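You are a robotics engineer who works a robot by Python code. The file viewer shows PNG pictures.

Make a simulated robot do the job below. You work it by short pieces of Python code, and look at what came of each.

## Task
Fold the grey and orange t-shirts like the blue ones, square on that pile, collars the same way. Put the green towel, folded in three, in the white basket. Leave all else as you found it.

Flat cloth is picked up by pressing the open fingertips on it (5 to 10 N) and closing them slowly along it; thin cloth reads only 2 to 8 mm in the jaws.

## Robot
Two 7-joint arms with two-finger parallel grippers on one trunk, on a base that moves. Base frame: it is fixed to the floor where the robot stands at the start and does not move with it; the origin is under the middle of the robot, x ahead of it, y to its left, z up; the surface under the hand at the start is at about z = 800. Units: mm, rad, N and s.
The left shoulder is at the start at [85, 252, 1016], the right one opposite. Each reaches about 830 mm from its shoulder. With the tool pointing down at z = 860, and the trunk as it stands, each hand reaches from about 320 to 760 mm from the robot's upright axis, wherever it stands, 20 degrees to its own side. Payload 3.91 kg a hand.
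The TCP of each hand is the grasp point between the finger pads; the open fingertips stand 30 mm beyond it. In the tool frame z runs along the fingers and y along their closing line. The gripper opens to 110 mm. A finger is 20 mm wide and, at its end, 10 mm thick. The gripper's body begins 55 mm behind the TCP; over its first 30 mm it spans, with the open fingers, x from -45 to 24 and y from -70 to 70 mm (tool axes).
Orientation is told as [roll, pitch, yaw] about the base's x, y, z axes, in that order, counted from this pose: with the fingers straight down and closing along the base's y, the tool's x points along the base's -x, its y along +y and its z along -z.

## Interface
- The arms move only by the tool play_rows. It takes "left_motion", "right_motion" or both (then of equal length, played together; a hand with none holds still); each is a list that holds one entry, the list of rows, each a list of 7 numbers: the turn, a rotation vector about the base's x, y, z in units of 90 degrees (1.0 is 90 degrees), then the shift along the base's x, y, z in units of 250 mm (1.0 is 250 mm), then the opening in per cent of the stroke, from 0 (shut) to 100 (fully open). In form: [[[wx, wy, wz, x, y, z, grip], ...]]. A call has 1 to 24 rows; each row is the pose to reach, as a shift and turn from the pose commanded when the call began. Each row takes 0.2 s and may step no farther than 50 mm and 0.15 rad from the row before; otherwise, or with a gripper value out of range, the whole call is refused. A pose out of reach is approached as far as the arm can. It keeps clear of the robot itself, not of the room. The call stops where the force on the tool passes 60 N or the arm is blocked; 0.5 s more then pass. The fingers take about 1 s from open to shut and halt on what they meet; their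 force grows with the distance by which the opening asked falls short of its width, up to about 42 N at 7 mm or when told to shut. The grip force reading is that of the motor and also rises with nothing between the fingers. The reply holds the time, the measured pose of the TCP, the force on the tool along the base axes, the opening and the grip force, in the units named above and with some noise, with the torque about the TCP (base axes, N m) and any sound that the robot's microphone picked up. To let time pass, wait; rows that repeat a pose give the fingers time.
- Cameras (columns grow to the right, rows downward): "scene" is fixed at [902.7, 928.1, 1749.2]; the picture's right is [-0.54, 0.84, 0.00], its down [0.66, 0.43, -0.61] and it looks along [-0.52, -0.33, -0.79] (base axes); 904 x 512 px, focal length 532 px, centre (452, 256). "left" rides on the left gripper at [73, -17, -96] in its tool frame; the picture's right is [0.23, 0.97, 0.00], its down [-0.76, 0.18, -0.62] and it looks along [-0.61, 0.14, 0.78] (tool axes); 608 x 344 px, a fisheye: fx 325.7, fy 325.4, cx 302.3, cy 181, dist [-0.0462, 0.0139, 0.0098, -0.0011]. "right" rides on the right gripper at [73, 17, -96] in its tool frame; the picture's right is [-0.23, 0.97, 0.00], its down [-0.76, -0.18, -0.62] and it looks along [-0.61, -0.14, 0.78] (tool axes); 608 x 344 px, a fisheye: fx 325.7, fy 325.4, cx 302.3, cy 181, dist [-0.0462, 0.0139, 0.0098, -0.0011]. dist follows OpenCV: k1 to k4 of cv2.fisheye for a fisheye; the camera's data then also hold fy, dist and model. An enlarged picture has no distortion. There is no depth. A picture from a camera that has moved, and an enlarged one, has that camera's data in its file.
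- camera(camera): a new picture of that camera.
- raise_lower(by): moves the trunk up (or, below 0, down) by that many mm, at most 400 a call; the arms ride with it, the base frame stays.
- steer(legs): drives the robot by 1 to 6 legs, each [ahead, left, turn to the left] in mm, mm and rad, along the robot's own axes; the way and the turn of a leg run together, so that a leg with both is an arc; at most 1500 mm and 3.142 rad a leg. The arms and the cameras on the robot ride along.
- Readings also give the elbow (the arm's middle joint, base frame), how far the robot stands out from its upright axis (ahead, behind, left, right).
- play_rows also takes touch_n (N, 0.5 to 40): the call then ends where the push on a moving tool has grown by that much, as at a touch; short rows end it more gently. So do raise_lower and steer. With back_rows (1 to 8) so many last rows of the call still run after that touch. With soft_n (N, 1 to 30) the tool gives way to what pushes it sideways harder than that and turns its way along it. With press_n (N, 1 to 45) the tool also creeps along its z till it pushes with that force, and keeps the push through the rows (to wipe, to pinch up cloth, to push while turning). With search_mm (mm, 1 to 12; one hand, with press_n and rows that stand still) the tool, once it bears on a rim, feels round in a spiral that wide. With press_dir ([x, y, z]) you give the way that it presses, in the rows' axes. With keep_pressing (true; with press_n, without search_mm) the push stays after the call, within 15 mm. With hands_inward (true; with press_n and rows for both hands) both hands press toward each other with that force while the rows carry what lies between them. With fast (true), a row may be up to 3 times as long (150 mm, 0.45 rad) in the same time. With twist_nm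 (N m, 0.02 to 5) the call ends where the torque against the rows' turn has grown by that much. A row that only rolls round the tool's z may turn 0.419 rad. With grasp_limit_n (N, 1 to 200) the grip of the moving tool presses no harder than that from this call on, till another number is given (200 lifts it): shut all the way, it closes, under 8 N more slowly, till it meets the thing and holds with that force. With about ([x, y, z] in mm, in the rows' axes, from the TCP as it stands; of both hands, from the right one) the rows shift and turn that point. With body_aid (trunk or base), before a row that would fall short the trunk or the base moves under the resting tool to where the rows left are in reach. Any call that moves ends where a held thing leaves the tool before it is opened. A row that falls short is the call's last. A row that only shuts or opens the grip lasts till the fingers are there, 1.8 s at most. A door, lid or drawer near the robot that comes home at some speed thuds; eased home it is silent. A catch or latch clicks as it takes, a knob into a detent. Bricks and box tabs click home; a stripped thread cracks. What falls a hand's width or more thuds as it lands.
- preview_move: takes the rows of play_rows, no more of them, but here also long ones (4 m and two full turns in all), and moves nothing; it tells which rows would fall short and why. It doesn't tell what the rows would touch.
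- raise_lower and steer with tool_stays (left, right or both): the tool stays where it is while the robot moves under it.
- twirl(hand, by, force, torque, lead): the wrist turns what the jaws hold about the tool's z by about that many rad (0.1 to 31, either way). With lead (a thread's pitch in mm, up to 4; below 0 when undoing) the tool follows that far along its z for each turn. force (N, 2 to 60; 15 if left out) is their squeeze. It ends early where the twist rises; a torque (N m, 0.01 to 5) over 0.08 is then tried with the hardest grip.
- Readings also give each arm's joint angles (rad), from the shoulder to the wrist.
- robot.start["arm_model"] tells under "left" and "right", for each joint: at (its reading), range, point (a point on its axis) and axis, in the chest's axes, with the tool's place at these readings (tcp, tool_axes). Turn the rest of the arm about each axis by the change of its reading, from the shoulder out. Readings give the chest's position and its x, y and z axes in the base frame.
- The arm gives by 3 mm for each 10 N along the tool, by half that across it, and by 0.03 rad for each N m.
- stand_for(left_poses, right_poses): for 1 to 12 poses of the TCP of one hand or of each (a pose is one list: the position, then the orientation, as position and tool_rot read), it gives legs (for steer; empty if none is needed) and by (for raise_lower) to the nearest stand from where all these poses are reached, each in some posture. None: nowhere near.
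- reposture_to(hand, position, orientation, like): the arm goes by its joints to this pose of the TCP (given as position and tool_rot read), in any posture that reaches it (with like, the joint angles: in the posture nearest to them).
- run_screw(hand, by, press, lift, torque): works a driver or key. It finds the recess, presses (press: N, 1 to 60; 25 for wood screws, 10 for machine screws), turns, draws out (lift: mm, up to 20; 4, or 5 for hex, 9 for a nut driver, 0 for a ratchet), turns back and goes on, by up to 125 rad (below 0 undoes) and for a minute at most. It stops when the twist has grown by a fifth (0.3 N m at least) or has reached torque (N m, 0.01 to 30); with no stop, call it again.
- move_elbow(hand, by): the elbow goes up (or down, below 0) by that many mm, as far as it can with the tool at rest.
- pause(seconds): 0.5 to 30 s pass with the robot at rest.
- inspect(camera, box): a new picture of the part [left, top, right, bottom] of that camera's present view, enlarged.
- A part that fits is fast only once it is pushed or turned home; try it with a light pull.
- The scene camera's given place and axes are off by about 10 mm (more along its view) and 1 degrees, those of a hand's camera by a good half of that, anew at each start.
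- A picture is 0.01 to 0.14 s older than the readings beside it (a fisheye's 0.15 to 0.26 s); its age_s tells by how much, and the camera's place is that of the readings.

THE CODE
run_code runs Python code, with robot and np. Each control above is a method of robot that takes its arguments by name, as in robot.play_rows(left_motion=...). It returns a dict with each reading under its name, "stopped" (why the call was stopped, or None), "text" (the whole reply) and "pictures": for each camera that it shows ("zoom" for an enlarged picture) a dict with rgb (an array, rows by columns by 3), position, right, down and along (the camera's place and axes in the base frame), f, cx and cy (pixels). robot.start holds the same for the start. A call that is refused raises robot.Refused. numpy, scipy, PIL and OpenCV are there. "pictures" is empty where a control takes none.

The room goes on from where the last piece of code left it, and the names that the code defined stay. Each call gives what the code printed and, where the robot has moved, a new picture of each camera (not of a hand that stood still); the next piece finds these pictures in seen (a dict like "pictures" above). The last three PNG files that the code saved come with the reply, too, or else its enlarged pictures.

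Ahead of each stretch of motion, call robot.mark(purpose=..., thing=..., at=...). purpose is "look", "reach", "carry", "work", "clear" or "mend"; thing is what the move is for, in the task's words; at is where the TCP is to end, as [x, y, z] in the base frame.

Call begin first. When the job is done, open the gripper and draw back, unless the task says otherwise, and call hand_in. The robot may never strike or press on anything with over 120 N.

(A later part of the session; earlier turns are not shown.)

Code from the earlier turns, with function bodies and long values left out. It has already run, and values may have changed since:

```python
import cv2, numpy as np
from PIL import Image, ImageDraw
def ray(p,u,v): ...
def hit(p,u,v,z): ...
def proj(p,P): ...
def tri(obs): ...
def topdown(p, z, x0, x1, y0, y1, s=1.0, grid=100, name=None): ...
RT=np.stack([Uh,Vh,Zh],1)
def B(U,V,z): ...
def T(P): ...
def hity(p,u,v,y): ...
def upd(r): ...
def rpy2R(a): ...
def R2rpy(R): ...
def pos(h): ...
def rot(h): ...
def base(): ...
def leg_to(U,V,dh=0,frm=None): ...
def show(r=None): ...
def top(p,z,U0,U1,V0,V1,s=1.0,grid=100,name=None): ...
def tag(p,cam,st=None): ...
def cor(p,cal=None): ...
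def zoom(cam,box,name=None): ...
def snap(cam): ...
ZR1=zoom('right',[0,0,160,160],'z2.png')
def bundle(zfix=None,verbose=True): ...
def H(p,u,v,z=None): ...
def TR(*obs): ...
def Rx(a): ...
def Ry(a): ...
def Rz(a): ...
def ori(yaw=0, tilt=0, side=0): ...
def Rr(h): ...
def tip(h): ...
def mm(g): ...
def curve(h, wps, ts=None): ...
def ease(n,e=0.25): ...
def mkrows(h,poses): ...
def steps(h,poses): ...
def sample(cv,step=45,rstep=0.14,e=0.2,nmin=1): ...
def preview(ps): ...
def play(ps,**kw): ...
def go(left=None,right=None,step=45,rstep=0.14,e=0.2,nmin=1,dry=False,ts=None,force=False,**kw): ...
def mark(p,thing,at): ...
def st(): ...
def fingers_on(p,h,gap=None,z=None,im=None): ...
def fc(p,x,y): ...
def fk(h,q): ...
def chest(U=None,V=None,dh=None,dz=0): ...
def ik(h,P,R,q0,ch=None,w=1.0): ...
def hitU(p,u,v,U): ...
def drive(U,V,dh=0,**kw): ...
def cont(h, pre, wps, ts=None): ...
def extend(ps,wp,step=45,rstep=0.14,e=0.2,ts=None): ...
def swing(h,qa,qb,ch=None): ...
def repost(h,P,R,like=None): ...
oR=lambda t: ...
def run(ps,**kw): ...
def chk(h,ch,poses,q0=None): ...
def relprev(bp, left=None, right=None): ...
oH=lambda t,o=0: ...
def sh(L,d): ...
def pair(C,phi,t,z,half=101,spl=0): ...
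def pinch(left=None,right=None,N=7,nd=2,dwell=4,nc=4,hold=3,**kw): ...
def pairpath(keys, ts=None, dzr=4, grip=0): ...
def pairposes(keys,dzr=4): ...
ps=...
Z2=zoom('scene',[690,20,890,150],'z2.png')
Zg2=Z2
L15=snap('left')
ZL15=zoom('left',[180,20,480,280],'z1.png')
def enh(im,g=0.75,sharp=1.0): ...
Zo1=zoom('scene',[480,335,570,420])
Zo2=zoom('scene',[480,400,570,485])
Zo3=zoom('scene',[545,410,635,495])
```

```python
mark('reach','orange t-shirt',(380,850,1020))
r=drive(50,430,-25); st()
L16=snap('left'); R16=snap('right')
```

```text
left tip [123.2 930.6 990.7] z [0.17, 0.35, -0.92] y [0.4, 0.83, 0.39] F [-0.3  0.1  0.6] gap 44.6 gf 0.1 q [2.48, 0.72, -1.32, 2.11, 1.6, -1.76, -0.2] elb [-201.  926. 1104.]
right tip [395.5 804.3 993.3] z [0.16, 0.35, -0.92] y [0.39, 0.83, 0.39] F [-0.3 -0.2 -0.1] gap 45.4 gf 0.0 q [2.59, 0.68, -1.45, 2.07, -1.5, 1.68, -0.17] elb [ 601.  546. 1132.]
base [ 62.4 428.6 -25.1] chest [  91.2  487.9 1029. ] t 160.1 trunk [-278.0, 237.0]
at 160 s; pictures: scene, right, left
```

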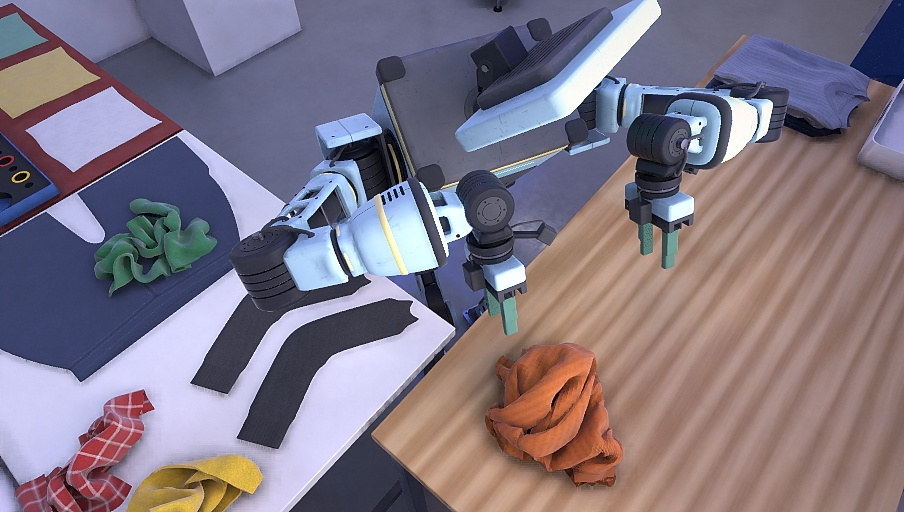

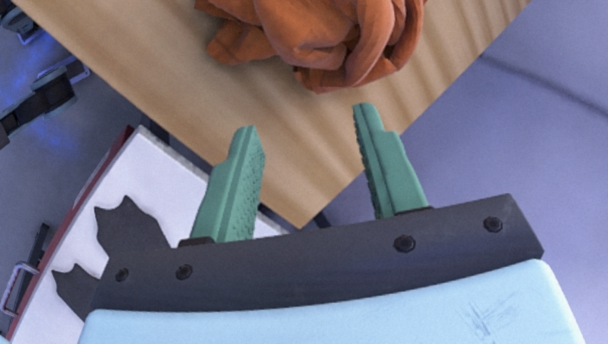

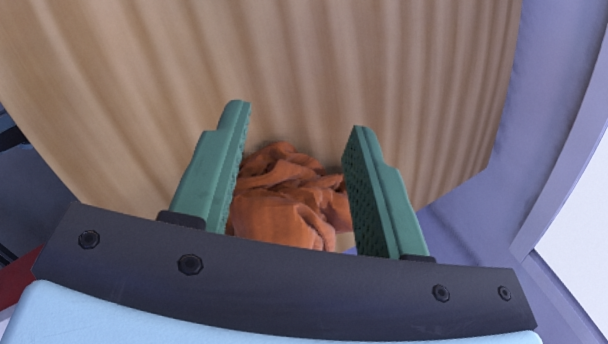

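```python
ZL=zoom('left',[225,125,365,265]); ZRa=zoom('right',[190,0,320,100]); ZRb=zoom('right',[290,0,430,100])
def brt(im,k=1.5): return np.clip(255*(im/255.)**(1/k),0,255).astype(np.uint8)
Image.fromarray(enh(brt(ZL['rgb'],1.3))).save('z1.png')
Image.fromarray(enh(brt(np.hstack([ZRa['rgb'],ZRb['rgb']]),1.3))).save('z2.png')
Image.fromarray(enh(brt(ZR1['rgb'][330:,:420],1.3))).resize((1260,834),Image.BICUBIC).save('z3.png')
```

```text
at 160 s; pictures: z1.png, z2.png, z3.png
```

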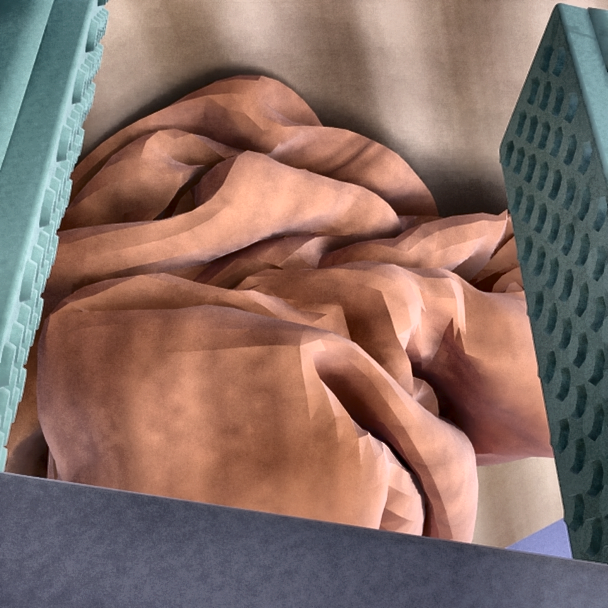

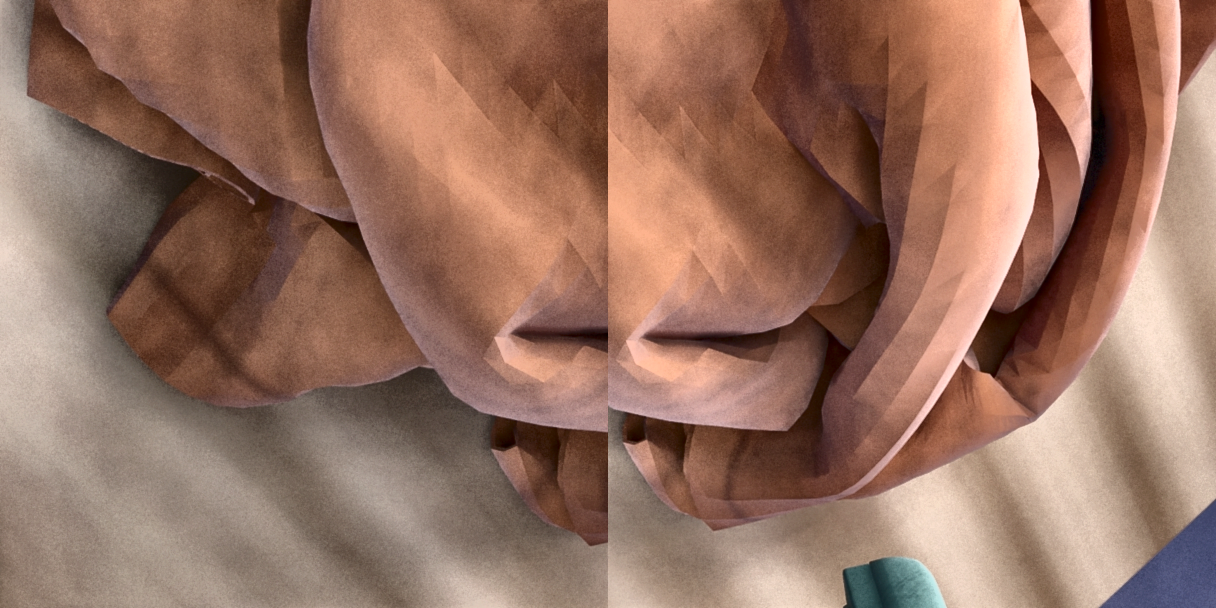

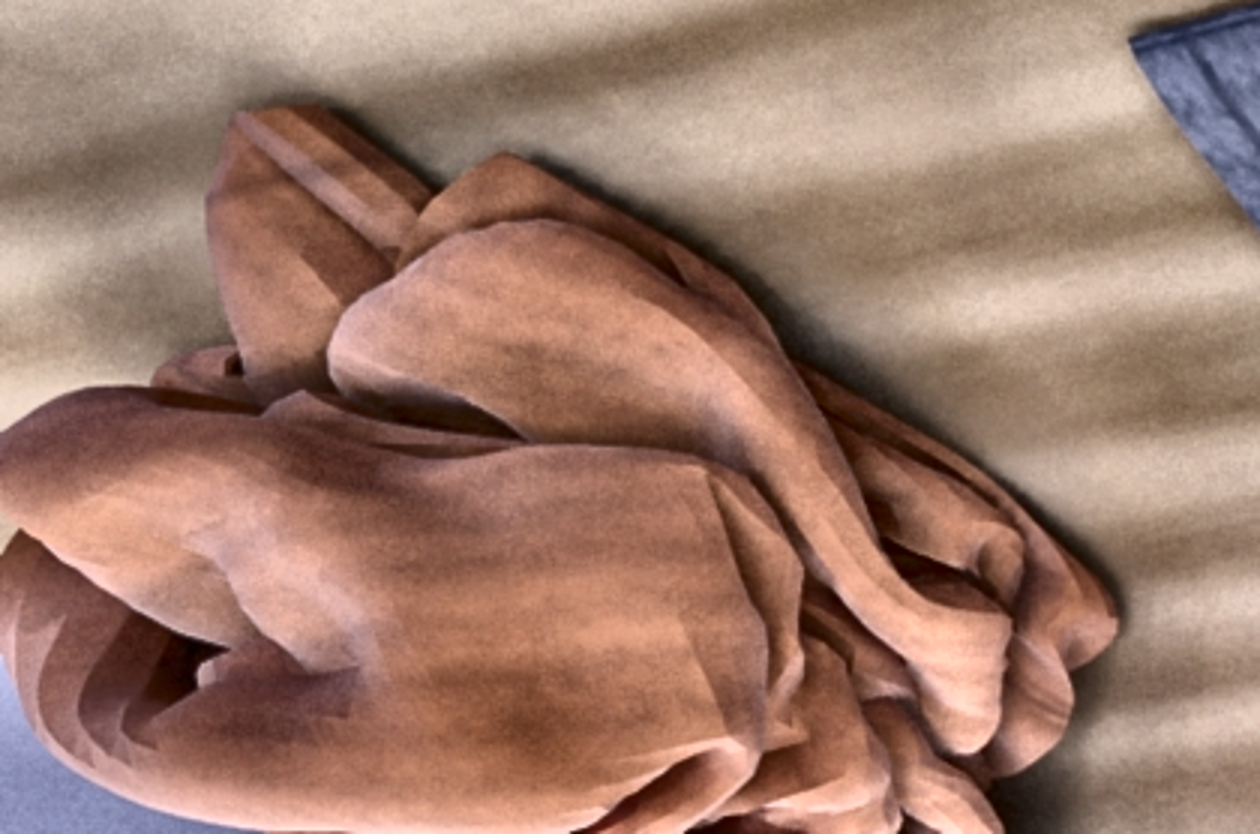

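```python
print('tip',TR((ZRa,108,313),(Zo1,287,163),(ZR1,238/3,330+113/3)))
print('stitch right',TR((ZRa,275,400),(Zo1,283,232)))
print('low lobe',TR((Zo1,318,123),(ZR1,315/3,330+105/3)))
print('top hem',TR((ZRb,107,530),(Zo1,217,484)))
for z in(805,825): print([H(ZRa,u,v,z) for u,v in((108,313),(200,178),(220,406),(420,368),(355,222))])
print(robot.stand_for(right_poses=[list(B(400,850,1550))+list(R2rpy(RT@ori(-25,80)))])['text'])
```

```text
tip (array([373.6, 792. , 804.1]), array([9.5, 7.3, 4.9]))
stitch right (array([401.6, 805.7, 806.3]), array([0.5, 0.5]))
low lobe (array([363.7, 792.8, 803.3]), array([2.5, 2.5]))
top hem (array([481.4, 841.2, 817.2]), array([0.2, 0.2]))
[array([363.9, 792.4, 805. ]), array([359. , 826.6, 805. ]), array([393.9, 795.9, 805. ]), array([420.8, 837. , 805. ]), array([387.4, 846.5, 805. ])]
[array([360.7, 793.1, 825. ]), array([356.2, 825.1, 825. ]), array([388.9, 796.3, 825. ]), array([414.1, 834.9, 825. ]), array([382.7, 843.7, 825. ])]
legs: []
by: 200.0
at 160 s; pictures: scene
```

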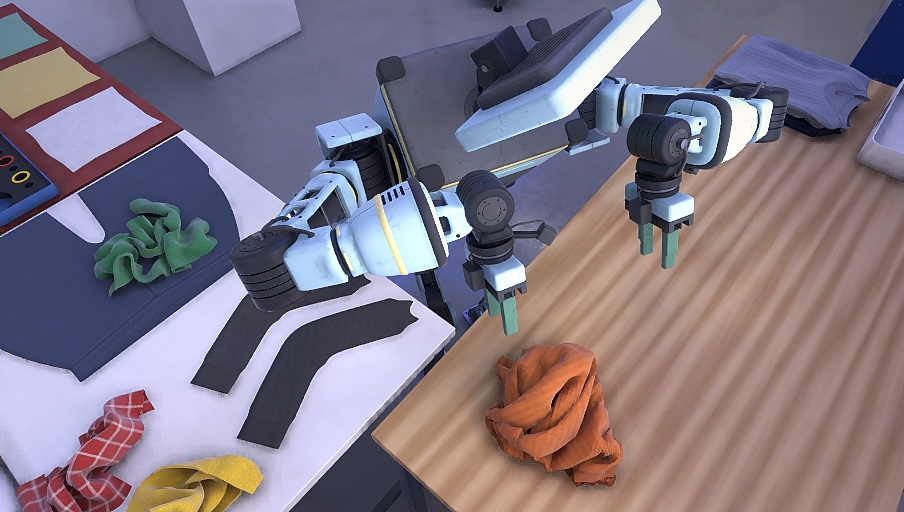

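```python
mark('reach','orange t-shirt',(381,803,835))
r=go(right=[((385,798,900),ori(-160,0),mm(56)),((381,802,830),ori(-180,0),mm(56))])
ZR=zoom('right',[190,20,430,240]); Image.fromarray(fingers_on(ZR,'right',z=803,im=brt(ZR['rgb']))).save('z1.png'); st()
```

```text
NOTE ["right joints allow a turn about the tool's z of: [2.094, -3.84]"]
left tip [122.7 930.6 990.8] z [0.17, 0.35, -0.92] y [0.4, 0.83, 0.39] F [-0.1  0.1  0.6] gap 44.6 gf 0.1 q [2.48, 0.72, -1.32, 2.1, 1.6, -1.76, -0.2] elb [-201.  926. 1103.]
right tip [380.  801.8 830. ] z [0.0, -0.0, -1.0] y [1.0, 0.0, 0.0] F [ 0.  -0.2 -0.3] gap 56.5 gf 0.1 q [2.34, 0.61, -1.66, 1.94, -1.44, 1.53, 0.88] elb [ 598.  585. 1059.]
base [ 62.2 428.7 -25.1] chest [  90.6  488.1 1027.4] t 162.6 trunk [-278.0, 237.0]
at 163 s; pictures: scene, right, z1.png
```

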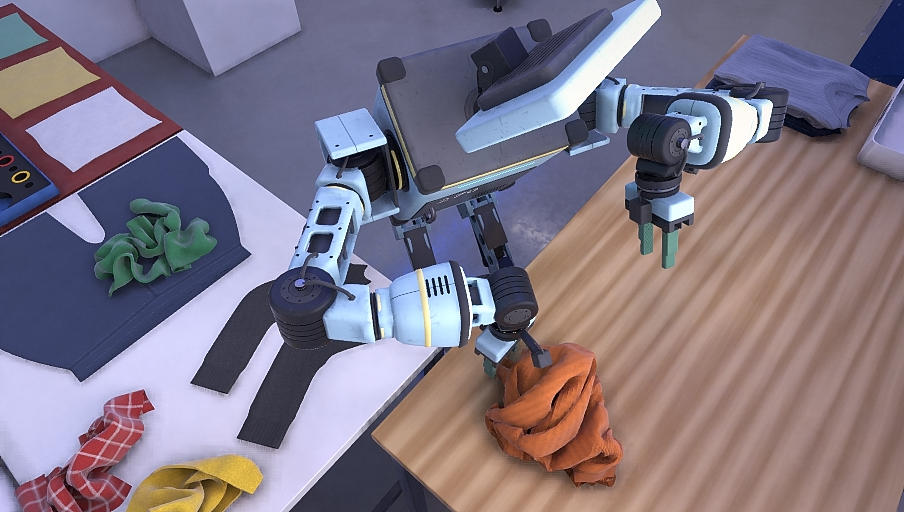

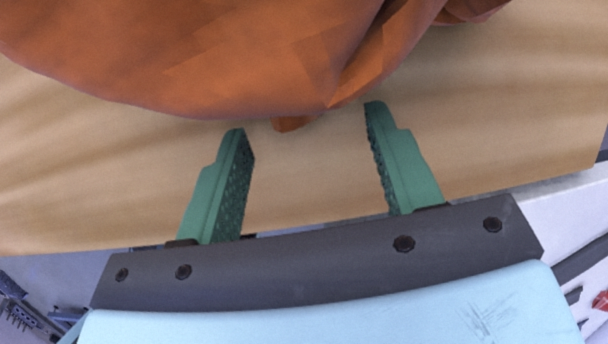

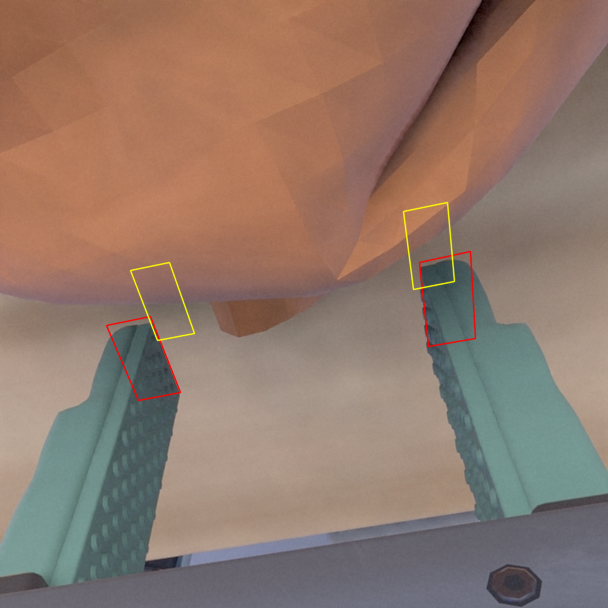

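```python
mark('work','orange t-shirt',(379,806,833))
r=pinch(right=dict(at=(379,806,808),last=20),N=5,nd=2,dwell=3,nc=3,hold=2)
st()
mark('carry','orange t-shirt',(380,850,1400))
for t,z,V,U in((70,1330,900,400),(80,1400,900,430),(85,1450,900,450)):
    print(t,z,relprev(base(),None,[((390,830,1000),ori(-180-10,0)),((U,V,z),Rz(-25)@Rx(t)@ori(-180,0))]))
    print(t,z,relprev(base(),None,[((390,830,1000),ori(-160,0)),((U,V,z),Rz(-25)@Rx(t)@ori(-90,0))]))
```

```text
NOTE ["right joints allow a turn about the tool's z of: [2.094, -3.84]"]
left tip [122.4 930.5 990.9] z [0.17, 0.35, -0.92] y [0.4, 0.83, 0.39] F [-0.2 -0.   0.7] gap 44.6 gf 0.1 q [2.48, 0.72, -1.32, 2.1, 1.6, -1.76, -0.2] elb [-201.  926. 1103.]
right tip [378.7 806.  801.8] z [-0.0, 0.0, -1.0] y [1.0, 0.0, -0.0] F [-2.2 -0.4  4.6] gap 4.7 gf 28.5 q [2.28, 0.6, -1.68, 1.94, -1.51, 1.49, 0.88] elb [ 597.  587. 1043.]
base [ 62.1 428.7 -25.1] chest [  90.3  487.7 1027.5] t 166.0 trunk [-278.0, 237.0]
70 1330 every row is in reach
70 1330 every row is in reach
80 1400 every row is in reach
80 1400 every row is in reach
85 1450 every row is in reach
85 1450 every row is in reach
at 166 s; pictures: scene, right
```

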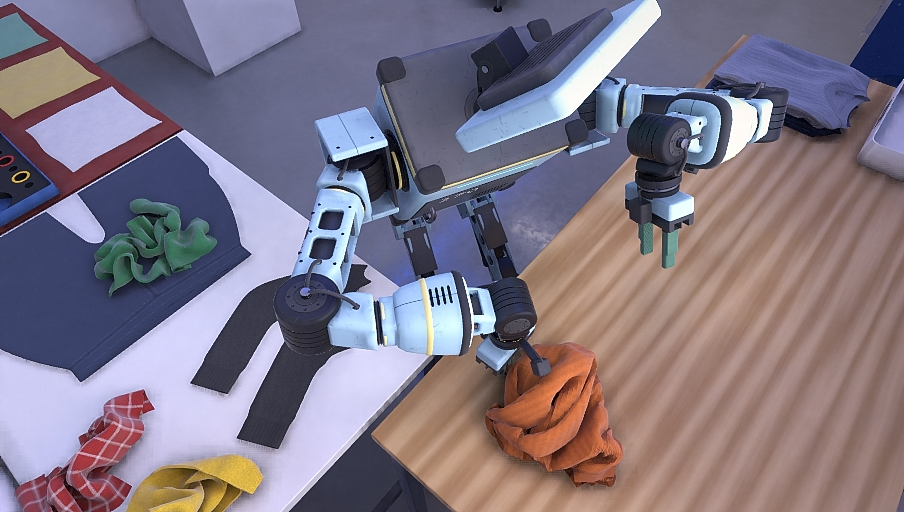

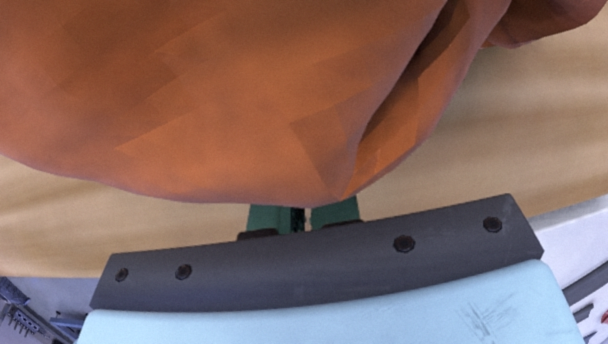

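```python
oF=lambda hd,t,y=-180: Rz(hd)@Rx(t)@ori(y,0)
r=go(right=[((372,815,900),oF(0,5)),((365,890,1100),oF(3,35,-165)),((365,960,1300),oF(6,65,-135)),((365,985,1450),oF(10,85,-110))],step=48,rstep=0.14)
st()
Z=zoom('scene',[440,100,800,512],'z1.png')
```

```text
NOTE ["right joints allow a turn about the tool's z of: [4.014, -2.094]"]
left tip [122.7 930.7 990.8] z [0.17, 0.35, -0.92] y [0.4, 0.83, 0.39] F [-0.3 -0.   0.5] gap 44.6 gf 0.0 q [2.48, 0.72, -1.32, 2.11, 1.6, -1.76, -0.2] elb [-202.  925. 1104.]
right tip [ 365.1  985.3 1447.7] z [-0.17, 0.98, -0.09] y [0.32, 0.14, 0.94] F [-0.   0.9 -3. ] gap 4.7 gf 27.7 q [2.82, 0.26, -1.03, 1.0, -1.8, 1.04, -0.89] elb [ 490.  599. 1226.]
base [ 62.1 428.7 -25.1] chest [  90.4  487.6 1029.2] t 170.5 trunk [-278.0, 237.0]
at 171 s; pictures: scene, right, z1.png
```

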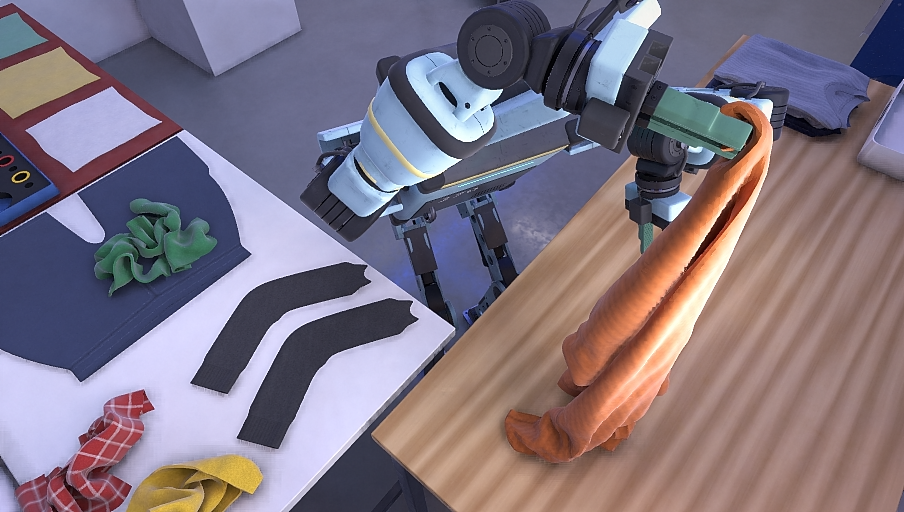

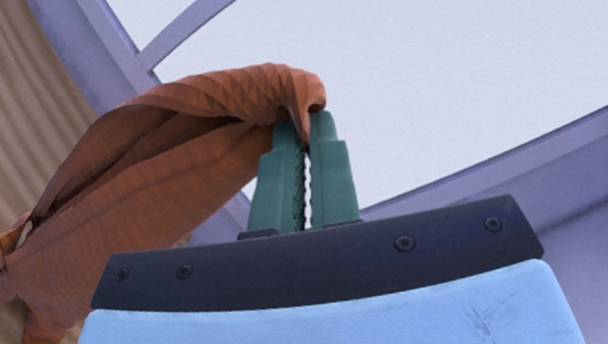

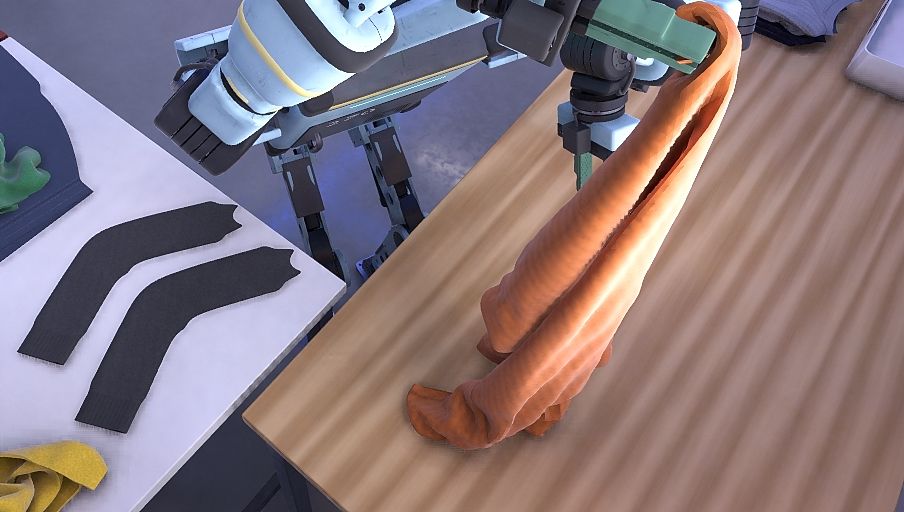

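```python
Za=zoom('scene',[640,90,800,290]); Zb_=zoom('scene',[540,230,720,400]); Zc=zoom('scene',[490,350,680,480])
for i,z in enumerate((Za,Zb_,Zc)): Image.fromarray(enh(z['rgb'])).save(f'z{i+1}.png')
```

```text
at 173 s; pictures: z1.png, z2.png, z3.png
```

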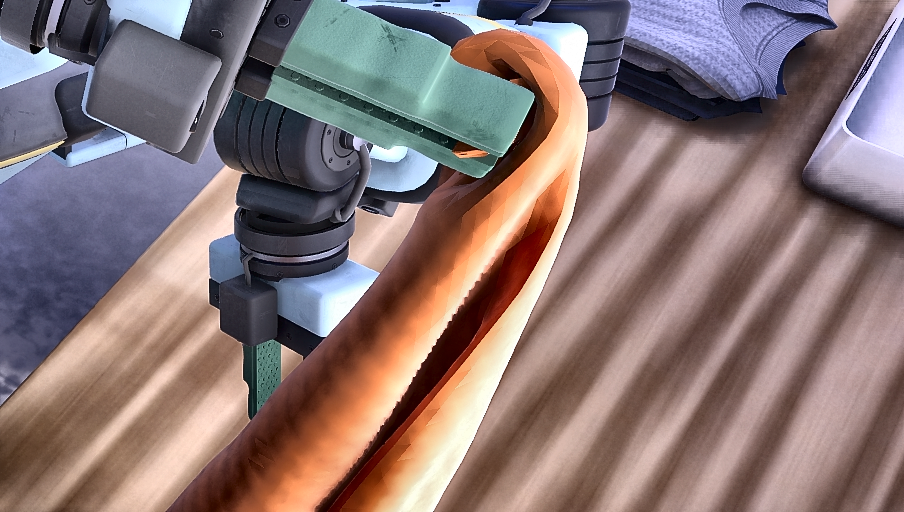

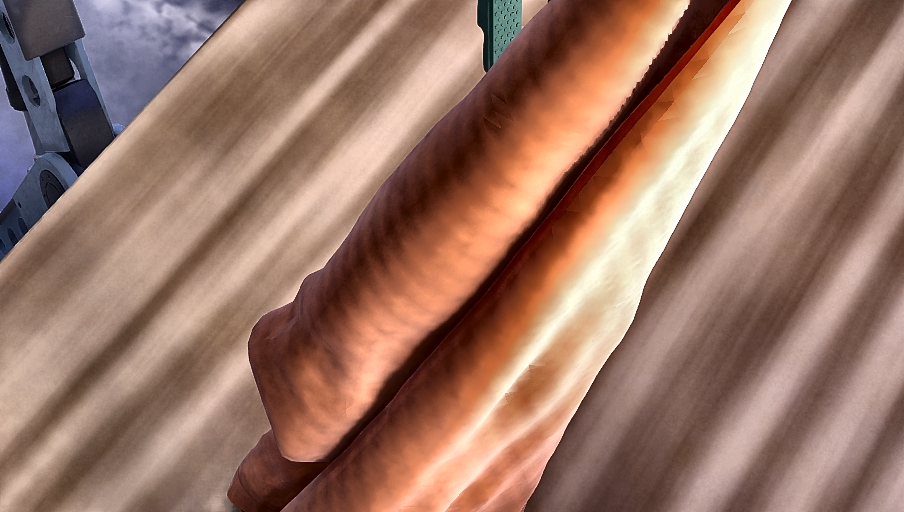

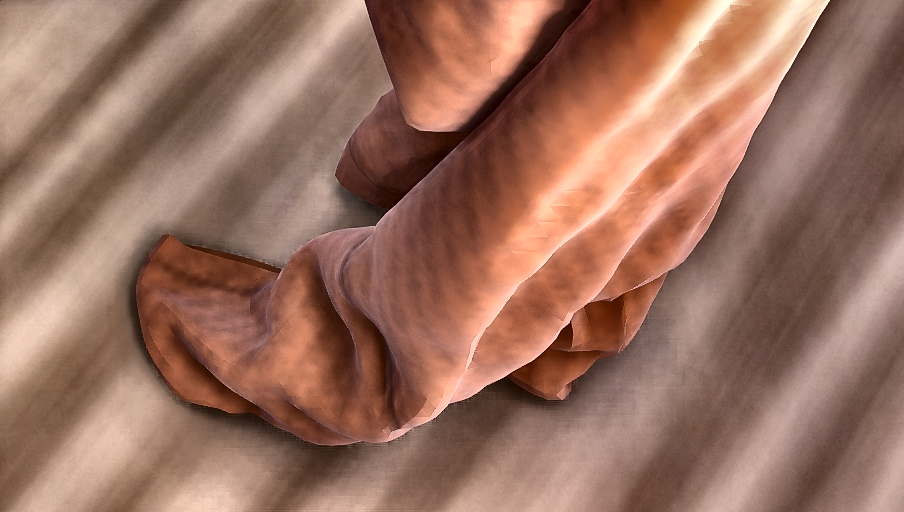

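```python
L17=snap('left'); Image.fromarray(L17['rgb']).resize((1216,688),Image.BICUBIC).save('z1.png')
ZRa=zoom('right',[0,130,200,344]); ZRb=zoom('right',[90,30,340,250])
Image.fromarray(enh(brt(np.hstack([ZRa['rgb'],ZRb['rgb']]),1.4))).save('z2.png')
```

```text
at 173 s; pictures: z1.png, z2.png
```

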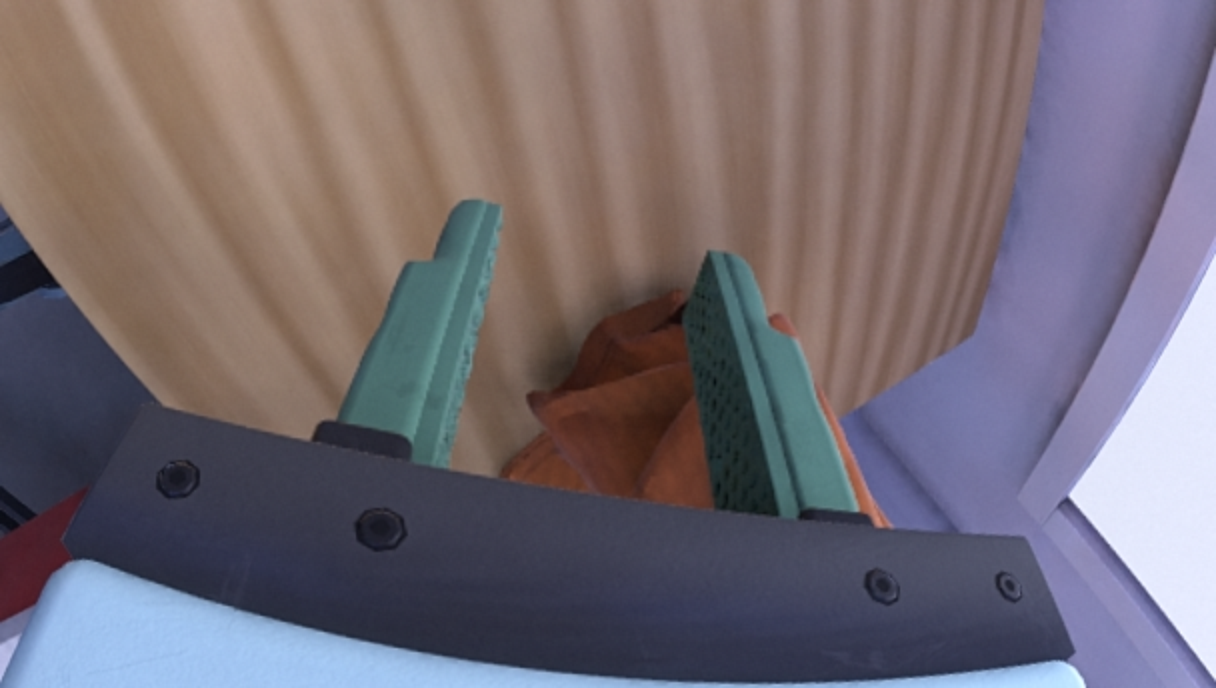

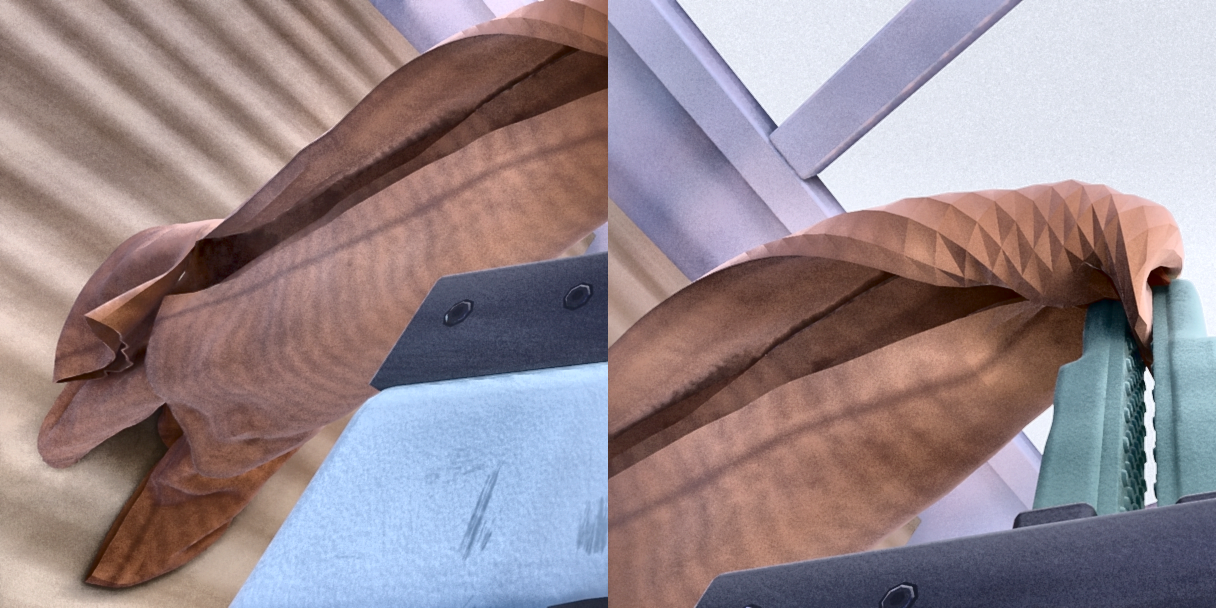

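```python
ZL=zoom('left',[240,135,360,255]); ZRc=zoom('right',[0,200,90,290])
Image.fromarray(enh(brt(np.hstack([ZL['rgb'],ZRc['rgb']]),1.4))).save('z1.png')
Zs1=zoom('scene',[545,300,635,400]); Image.fromarray(brt(Zs1['rgb'],1.3)).save('z2.png')
Zs2=zoom('scene',[690,90,790,170]); Image.fromarray(Zs2['rgb']).save('z3.png')
```

```text
at 173 s; pictures: z1.png, z2.png, z3.png
```

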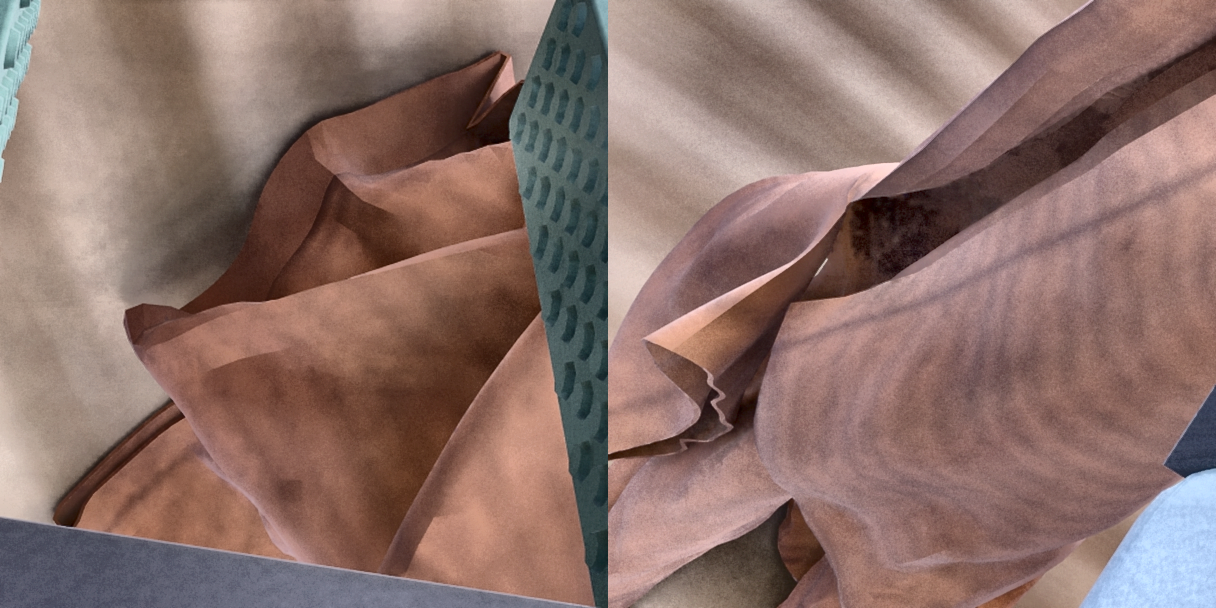

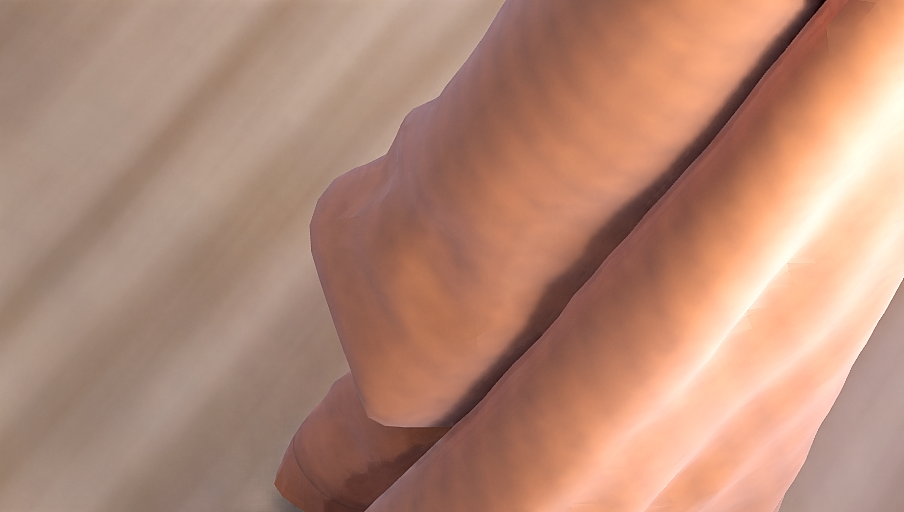

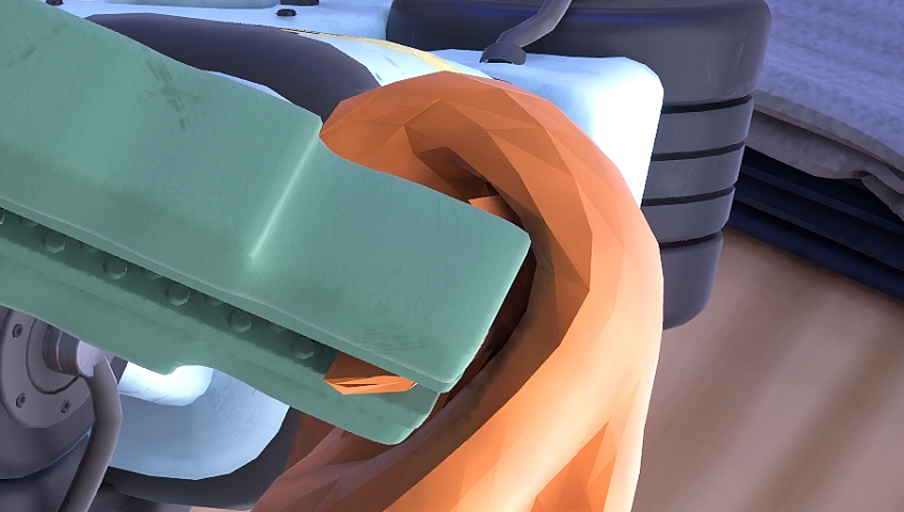

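```python
mark('reach','orange t-shirt',(110,950,1060))
r=go(left=[((125,950,1060),oF(-80,85,-90),mm(80))])
st()
L18=snap('left'); Image.fromarray(brt(L18['rgb'],1.3)).resize((1216,688),Image.BICUBIC).save('z1.png')
```

```text
NOTE ["left joints allow a turn about the tool's z of: [1.396, -4.538]"]
left tip [ 124.7  950.5 1059.8] z [0.98, 0.17, -0.09] y [0.09, 0.01, 1.0] F [-0.3 -0.1  0.5] gap 80.6 gf 0.0 q [1.97, 1.37, -1.12, 2.32, 1.71, -0.3, -1.57] elb [-381.  831. 1012.]
right tip [ 365.3  985.  1447.4] z [-0.17, 0.98, -0.09] y [0.33, 0.14, 0.93] F [-0.2  1.  -2.9] gap 4.7 gf 27.4 q [2.82, 0.26, -1.03, 1.01, -1.8, 1.04, -0.88] elb [ 490.  599. 1226.]
base [ 62.2 428.7 -25.1] chest [  90.6  487.6 1029.2] t 176.1 trunk [-278.0, 237.0]
at 176 s; pictures: scene, left, z1.png
```

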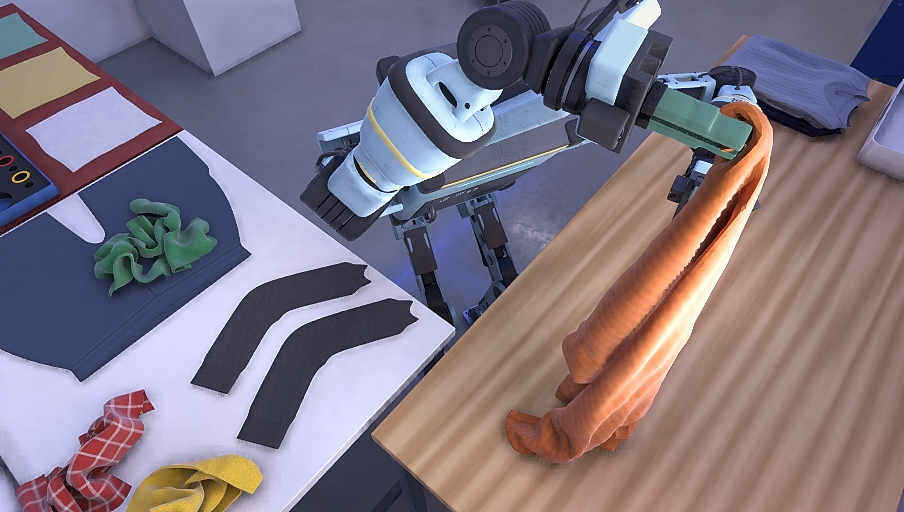

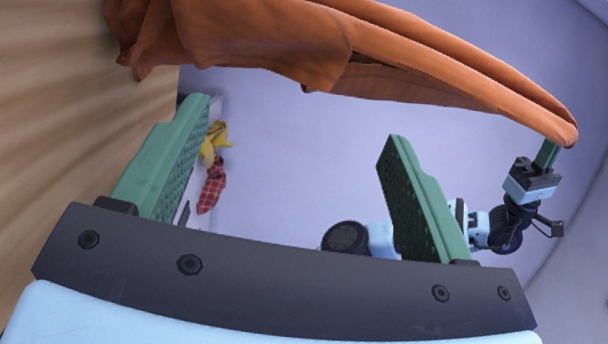

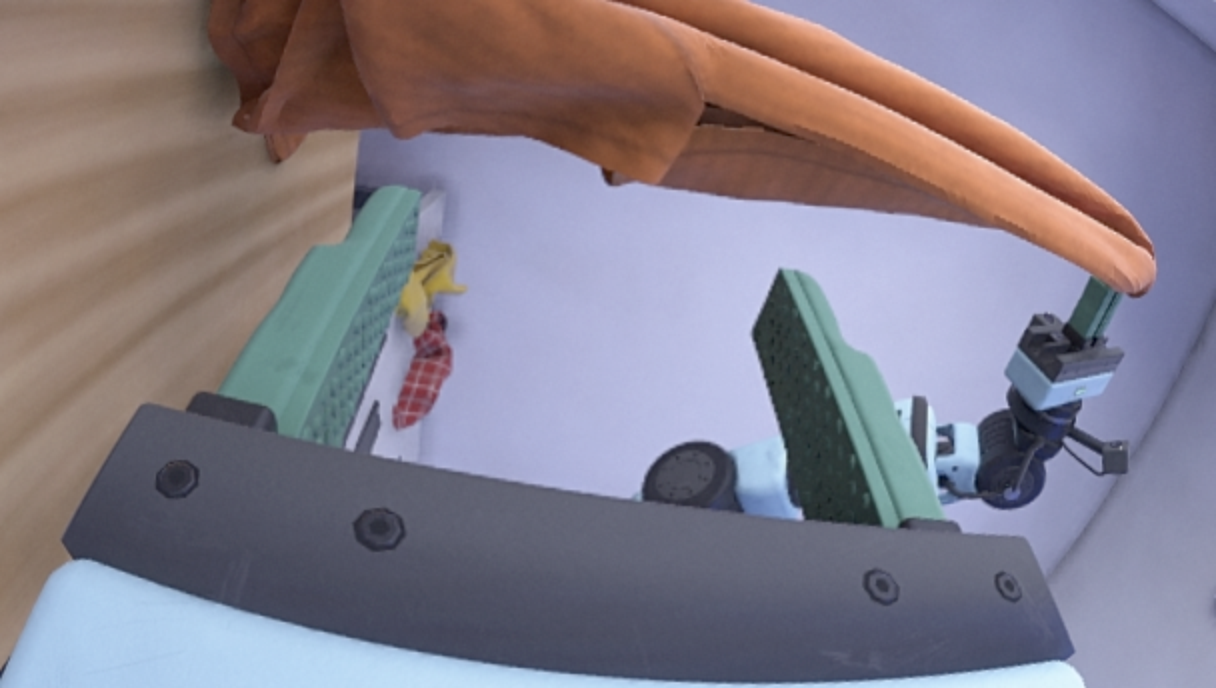

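```python
def up(im): return np.ascontiguousarray(np.rot90(im,1))   # picture's right (up in the room) becomes up
ZLm=zoom('left',[270,0,410,120]); ZLt=zoom('left',[400,0,600,170]); ZLf=zoom('left',[95,0,290,110])
Image.fromarray(up(enh(brt(ZLm['rgb'],1.4)))).resize((1100,1100),Image.BICUBIC).save('z1.png')
Image.fromarray(np.hstack([up(enh(brt(z['rgb'],1.4))) for z in(ZLt,ZLf)])).save('z2.png')
```

```text
at 176 s; pictures: z1.png, z2.png
```

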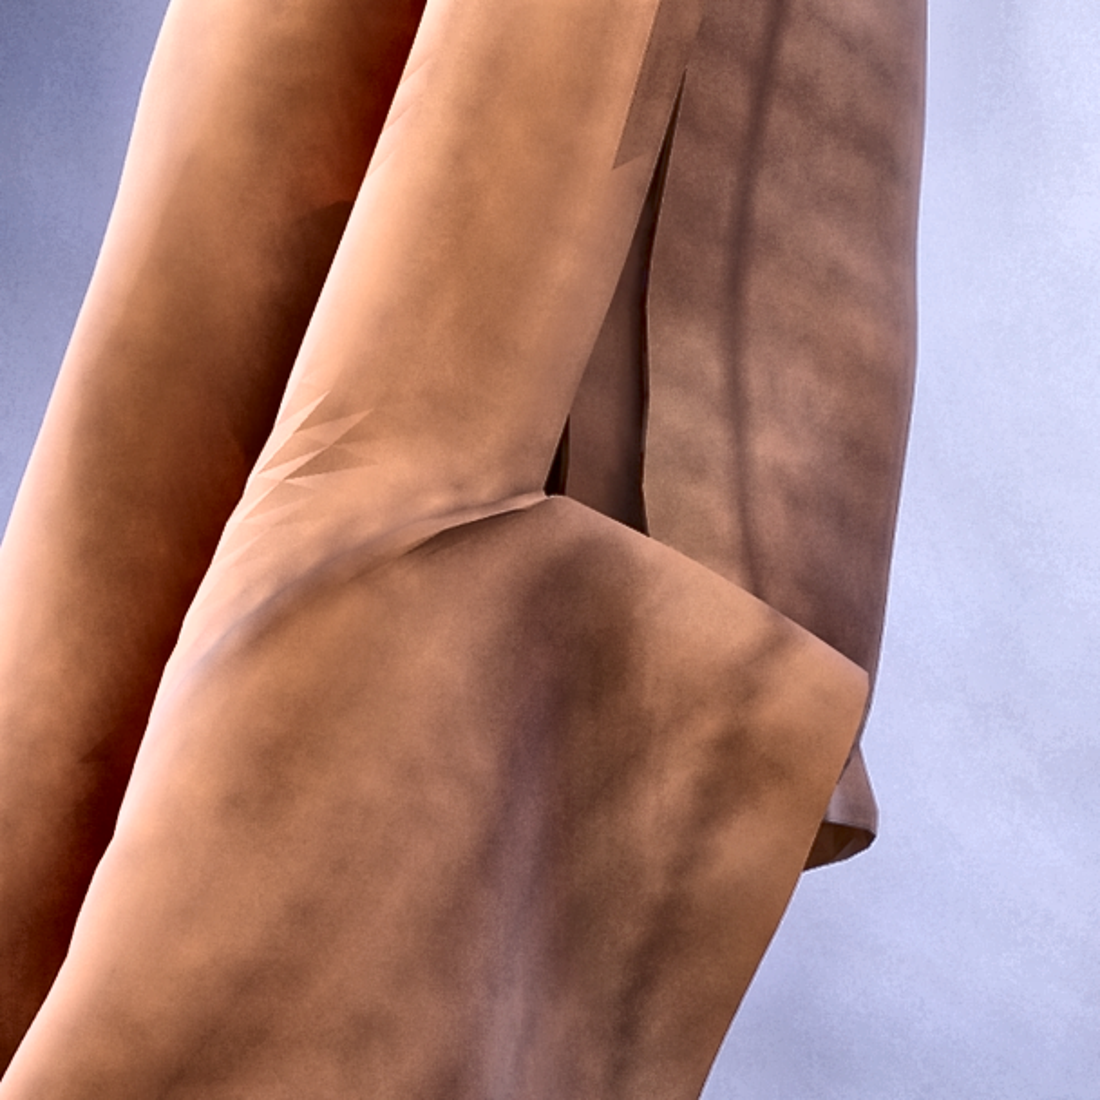

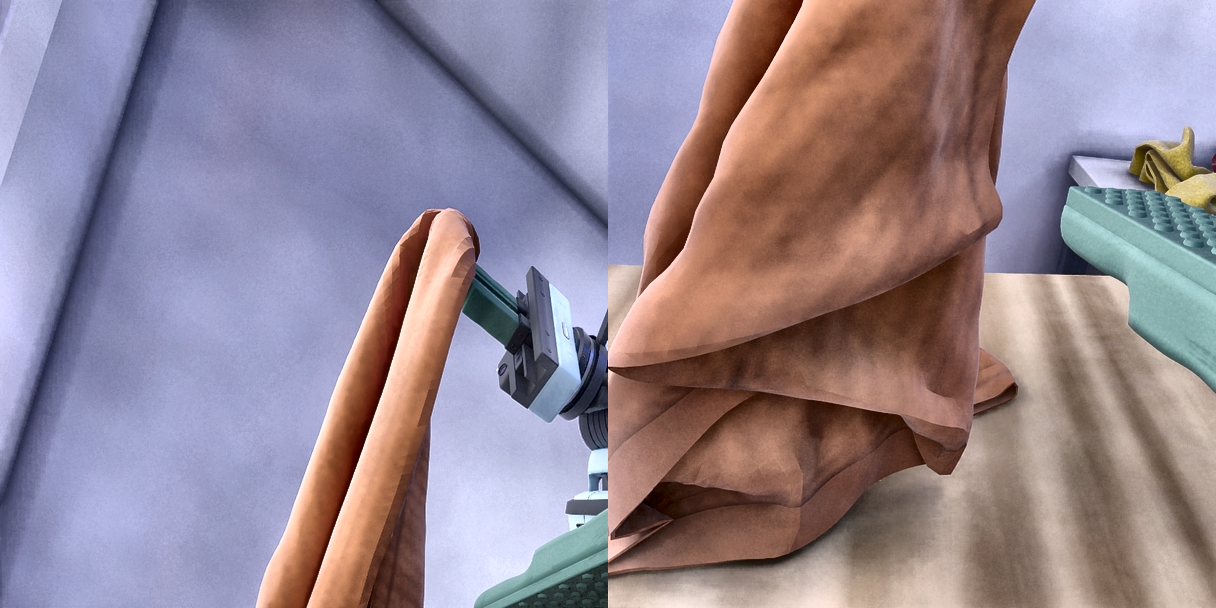

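```python
def unup(x,y,s=1.0): return (607-y/s,x/s)
s=1100/608
print('C',TR((ZLm,*unup(868,675,s)),(ZRc,37,342)))
print('pit',TR((ZLm,*unup(548,494,s)),(ZRc,242,205)))
print("B'",TR((ZLm,*unup(875,838,s)),(ZRc,187,300)))
print('A',TR((ZLf,*unup(392,215)),(ZRa,56,381)))
print('collar tip',TR((ZLf,*unup(345,470)),(ZRa,50,467)),TR((ZLf,*unup(345,470)),(ZL,130,310)))
print('S?',TR((ZLf,*unup(0,368)),(L17,390,158)))
print('far sleeve tip',H(Zc,165,235,803))
Zd=zoom('scene',[590,330,700,470]); Image.fromarray(brt(Zd['rgb'],1.3)).save('z1.png')
```

```text
C (array([ 296.7,  935.1, 1084.8]), array([1.7, 1.7]))
pit (array([ 293.7,  981.7, 1096. ]), array([0.5, 0.5]))
B' (array([ 304.1,  945.3, 1067.5]), array([16.9, 16.9]))
A (array([310.9, 929.4, 953.7]), array([0.3, 0.3]))
collar tip (array([355.8, 910.4, 818.5]), array([1.2, 1.2])) (array([350.5, 911.2, 820. ]), array([2.3, 2.3]))
S? (array([ 269.4, 1038.6,  910.9]), array([1.7, 1.7]))
far sleeve tip [438.1 867.9 803. ]
at 176 s; pictures: z1.png
```

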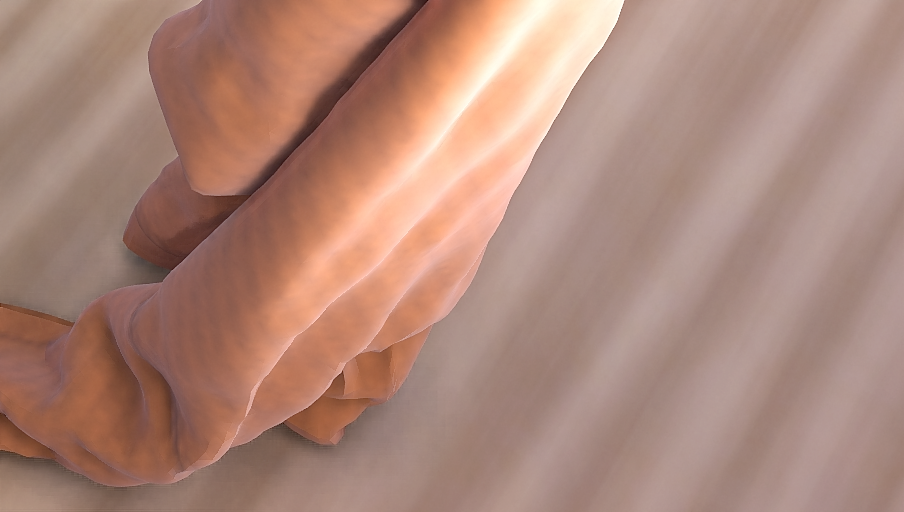

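```python
Sx=np.array([269,1039,911.])
for hd,t in((-125,62),(-135,60),(-120,70)):
    R=oF(hd,t,0); d=R[:,2]
    chk('left',chest(),[(Sx-95*d+[0,0,5],R),(Sx+22*d+[0,0,10],R)])
    print(relprev(base(),[((150,1030,1000),oF(-100,75,-45)),(Sx-95*d+[0,0,5],R),(Sx+22*d+[0,0,10],R)]))
```

```text
left [200.0, 1087.0, 961.0] [2.09, 0.5, -1.12, 0.78, 2.3, -1.63, -1.34] err 0.0 elb [-123.  944. 1005.]
left [285.0, 1028.0, 911.0] [1.98, 0.44, -1.16, 1.02, 2.26, -1.36, -1.25] err 0.0 elb [-105.  939.  968.]
every row is in reach
left [211.0, 1097.0, 964.0] [2.21, 0.2, -0.94, 0.19, 2.0, -1.96, -1.64] err 12.8 elb [ -26.  926. 1046.]
left [282.0, 1026.0, 910.0] [1.96, 0.27, -0.92, 0.76, 2.04, -1.68, -1.36] err 0.0 elb [-51. 930. 966.]
left hand would fall short: row 2 (row 2: the arm is stretched; short by 8.0 mm and 0.052 rad; another posture of the arm reaches the last pose; with body_aid the robot looks for a place from which the rows are in reach)
left [192.0, 1084.0, 948.0] [1.98, 0.62, -1.09, 0.97, 2.42, -1.46, -1.32] err 0.0 elb [-165.  939.  974.]
left [287.0, 1029.0, 913.0] [1.91, 0.51, -1.14, 1.12, 2.35, -1.21, -1.25] err 0.0 elb [-128.  937.  950.]
every row is in reach
at 176 s; pictures: scene
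```

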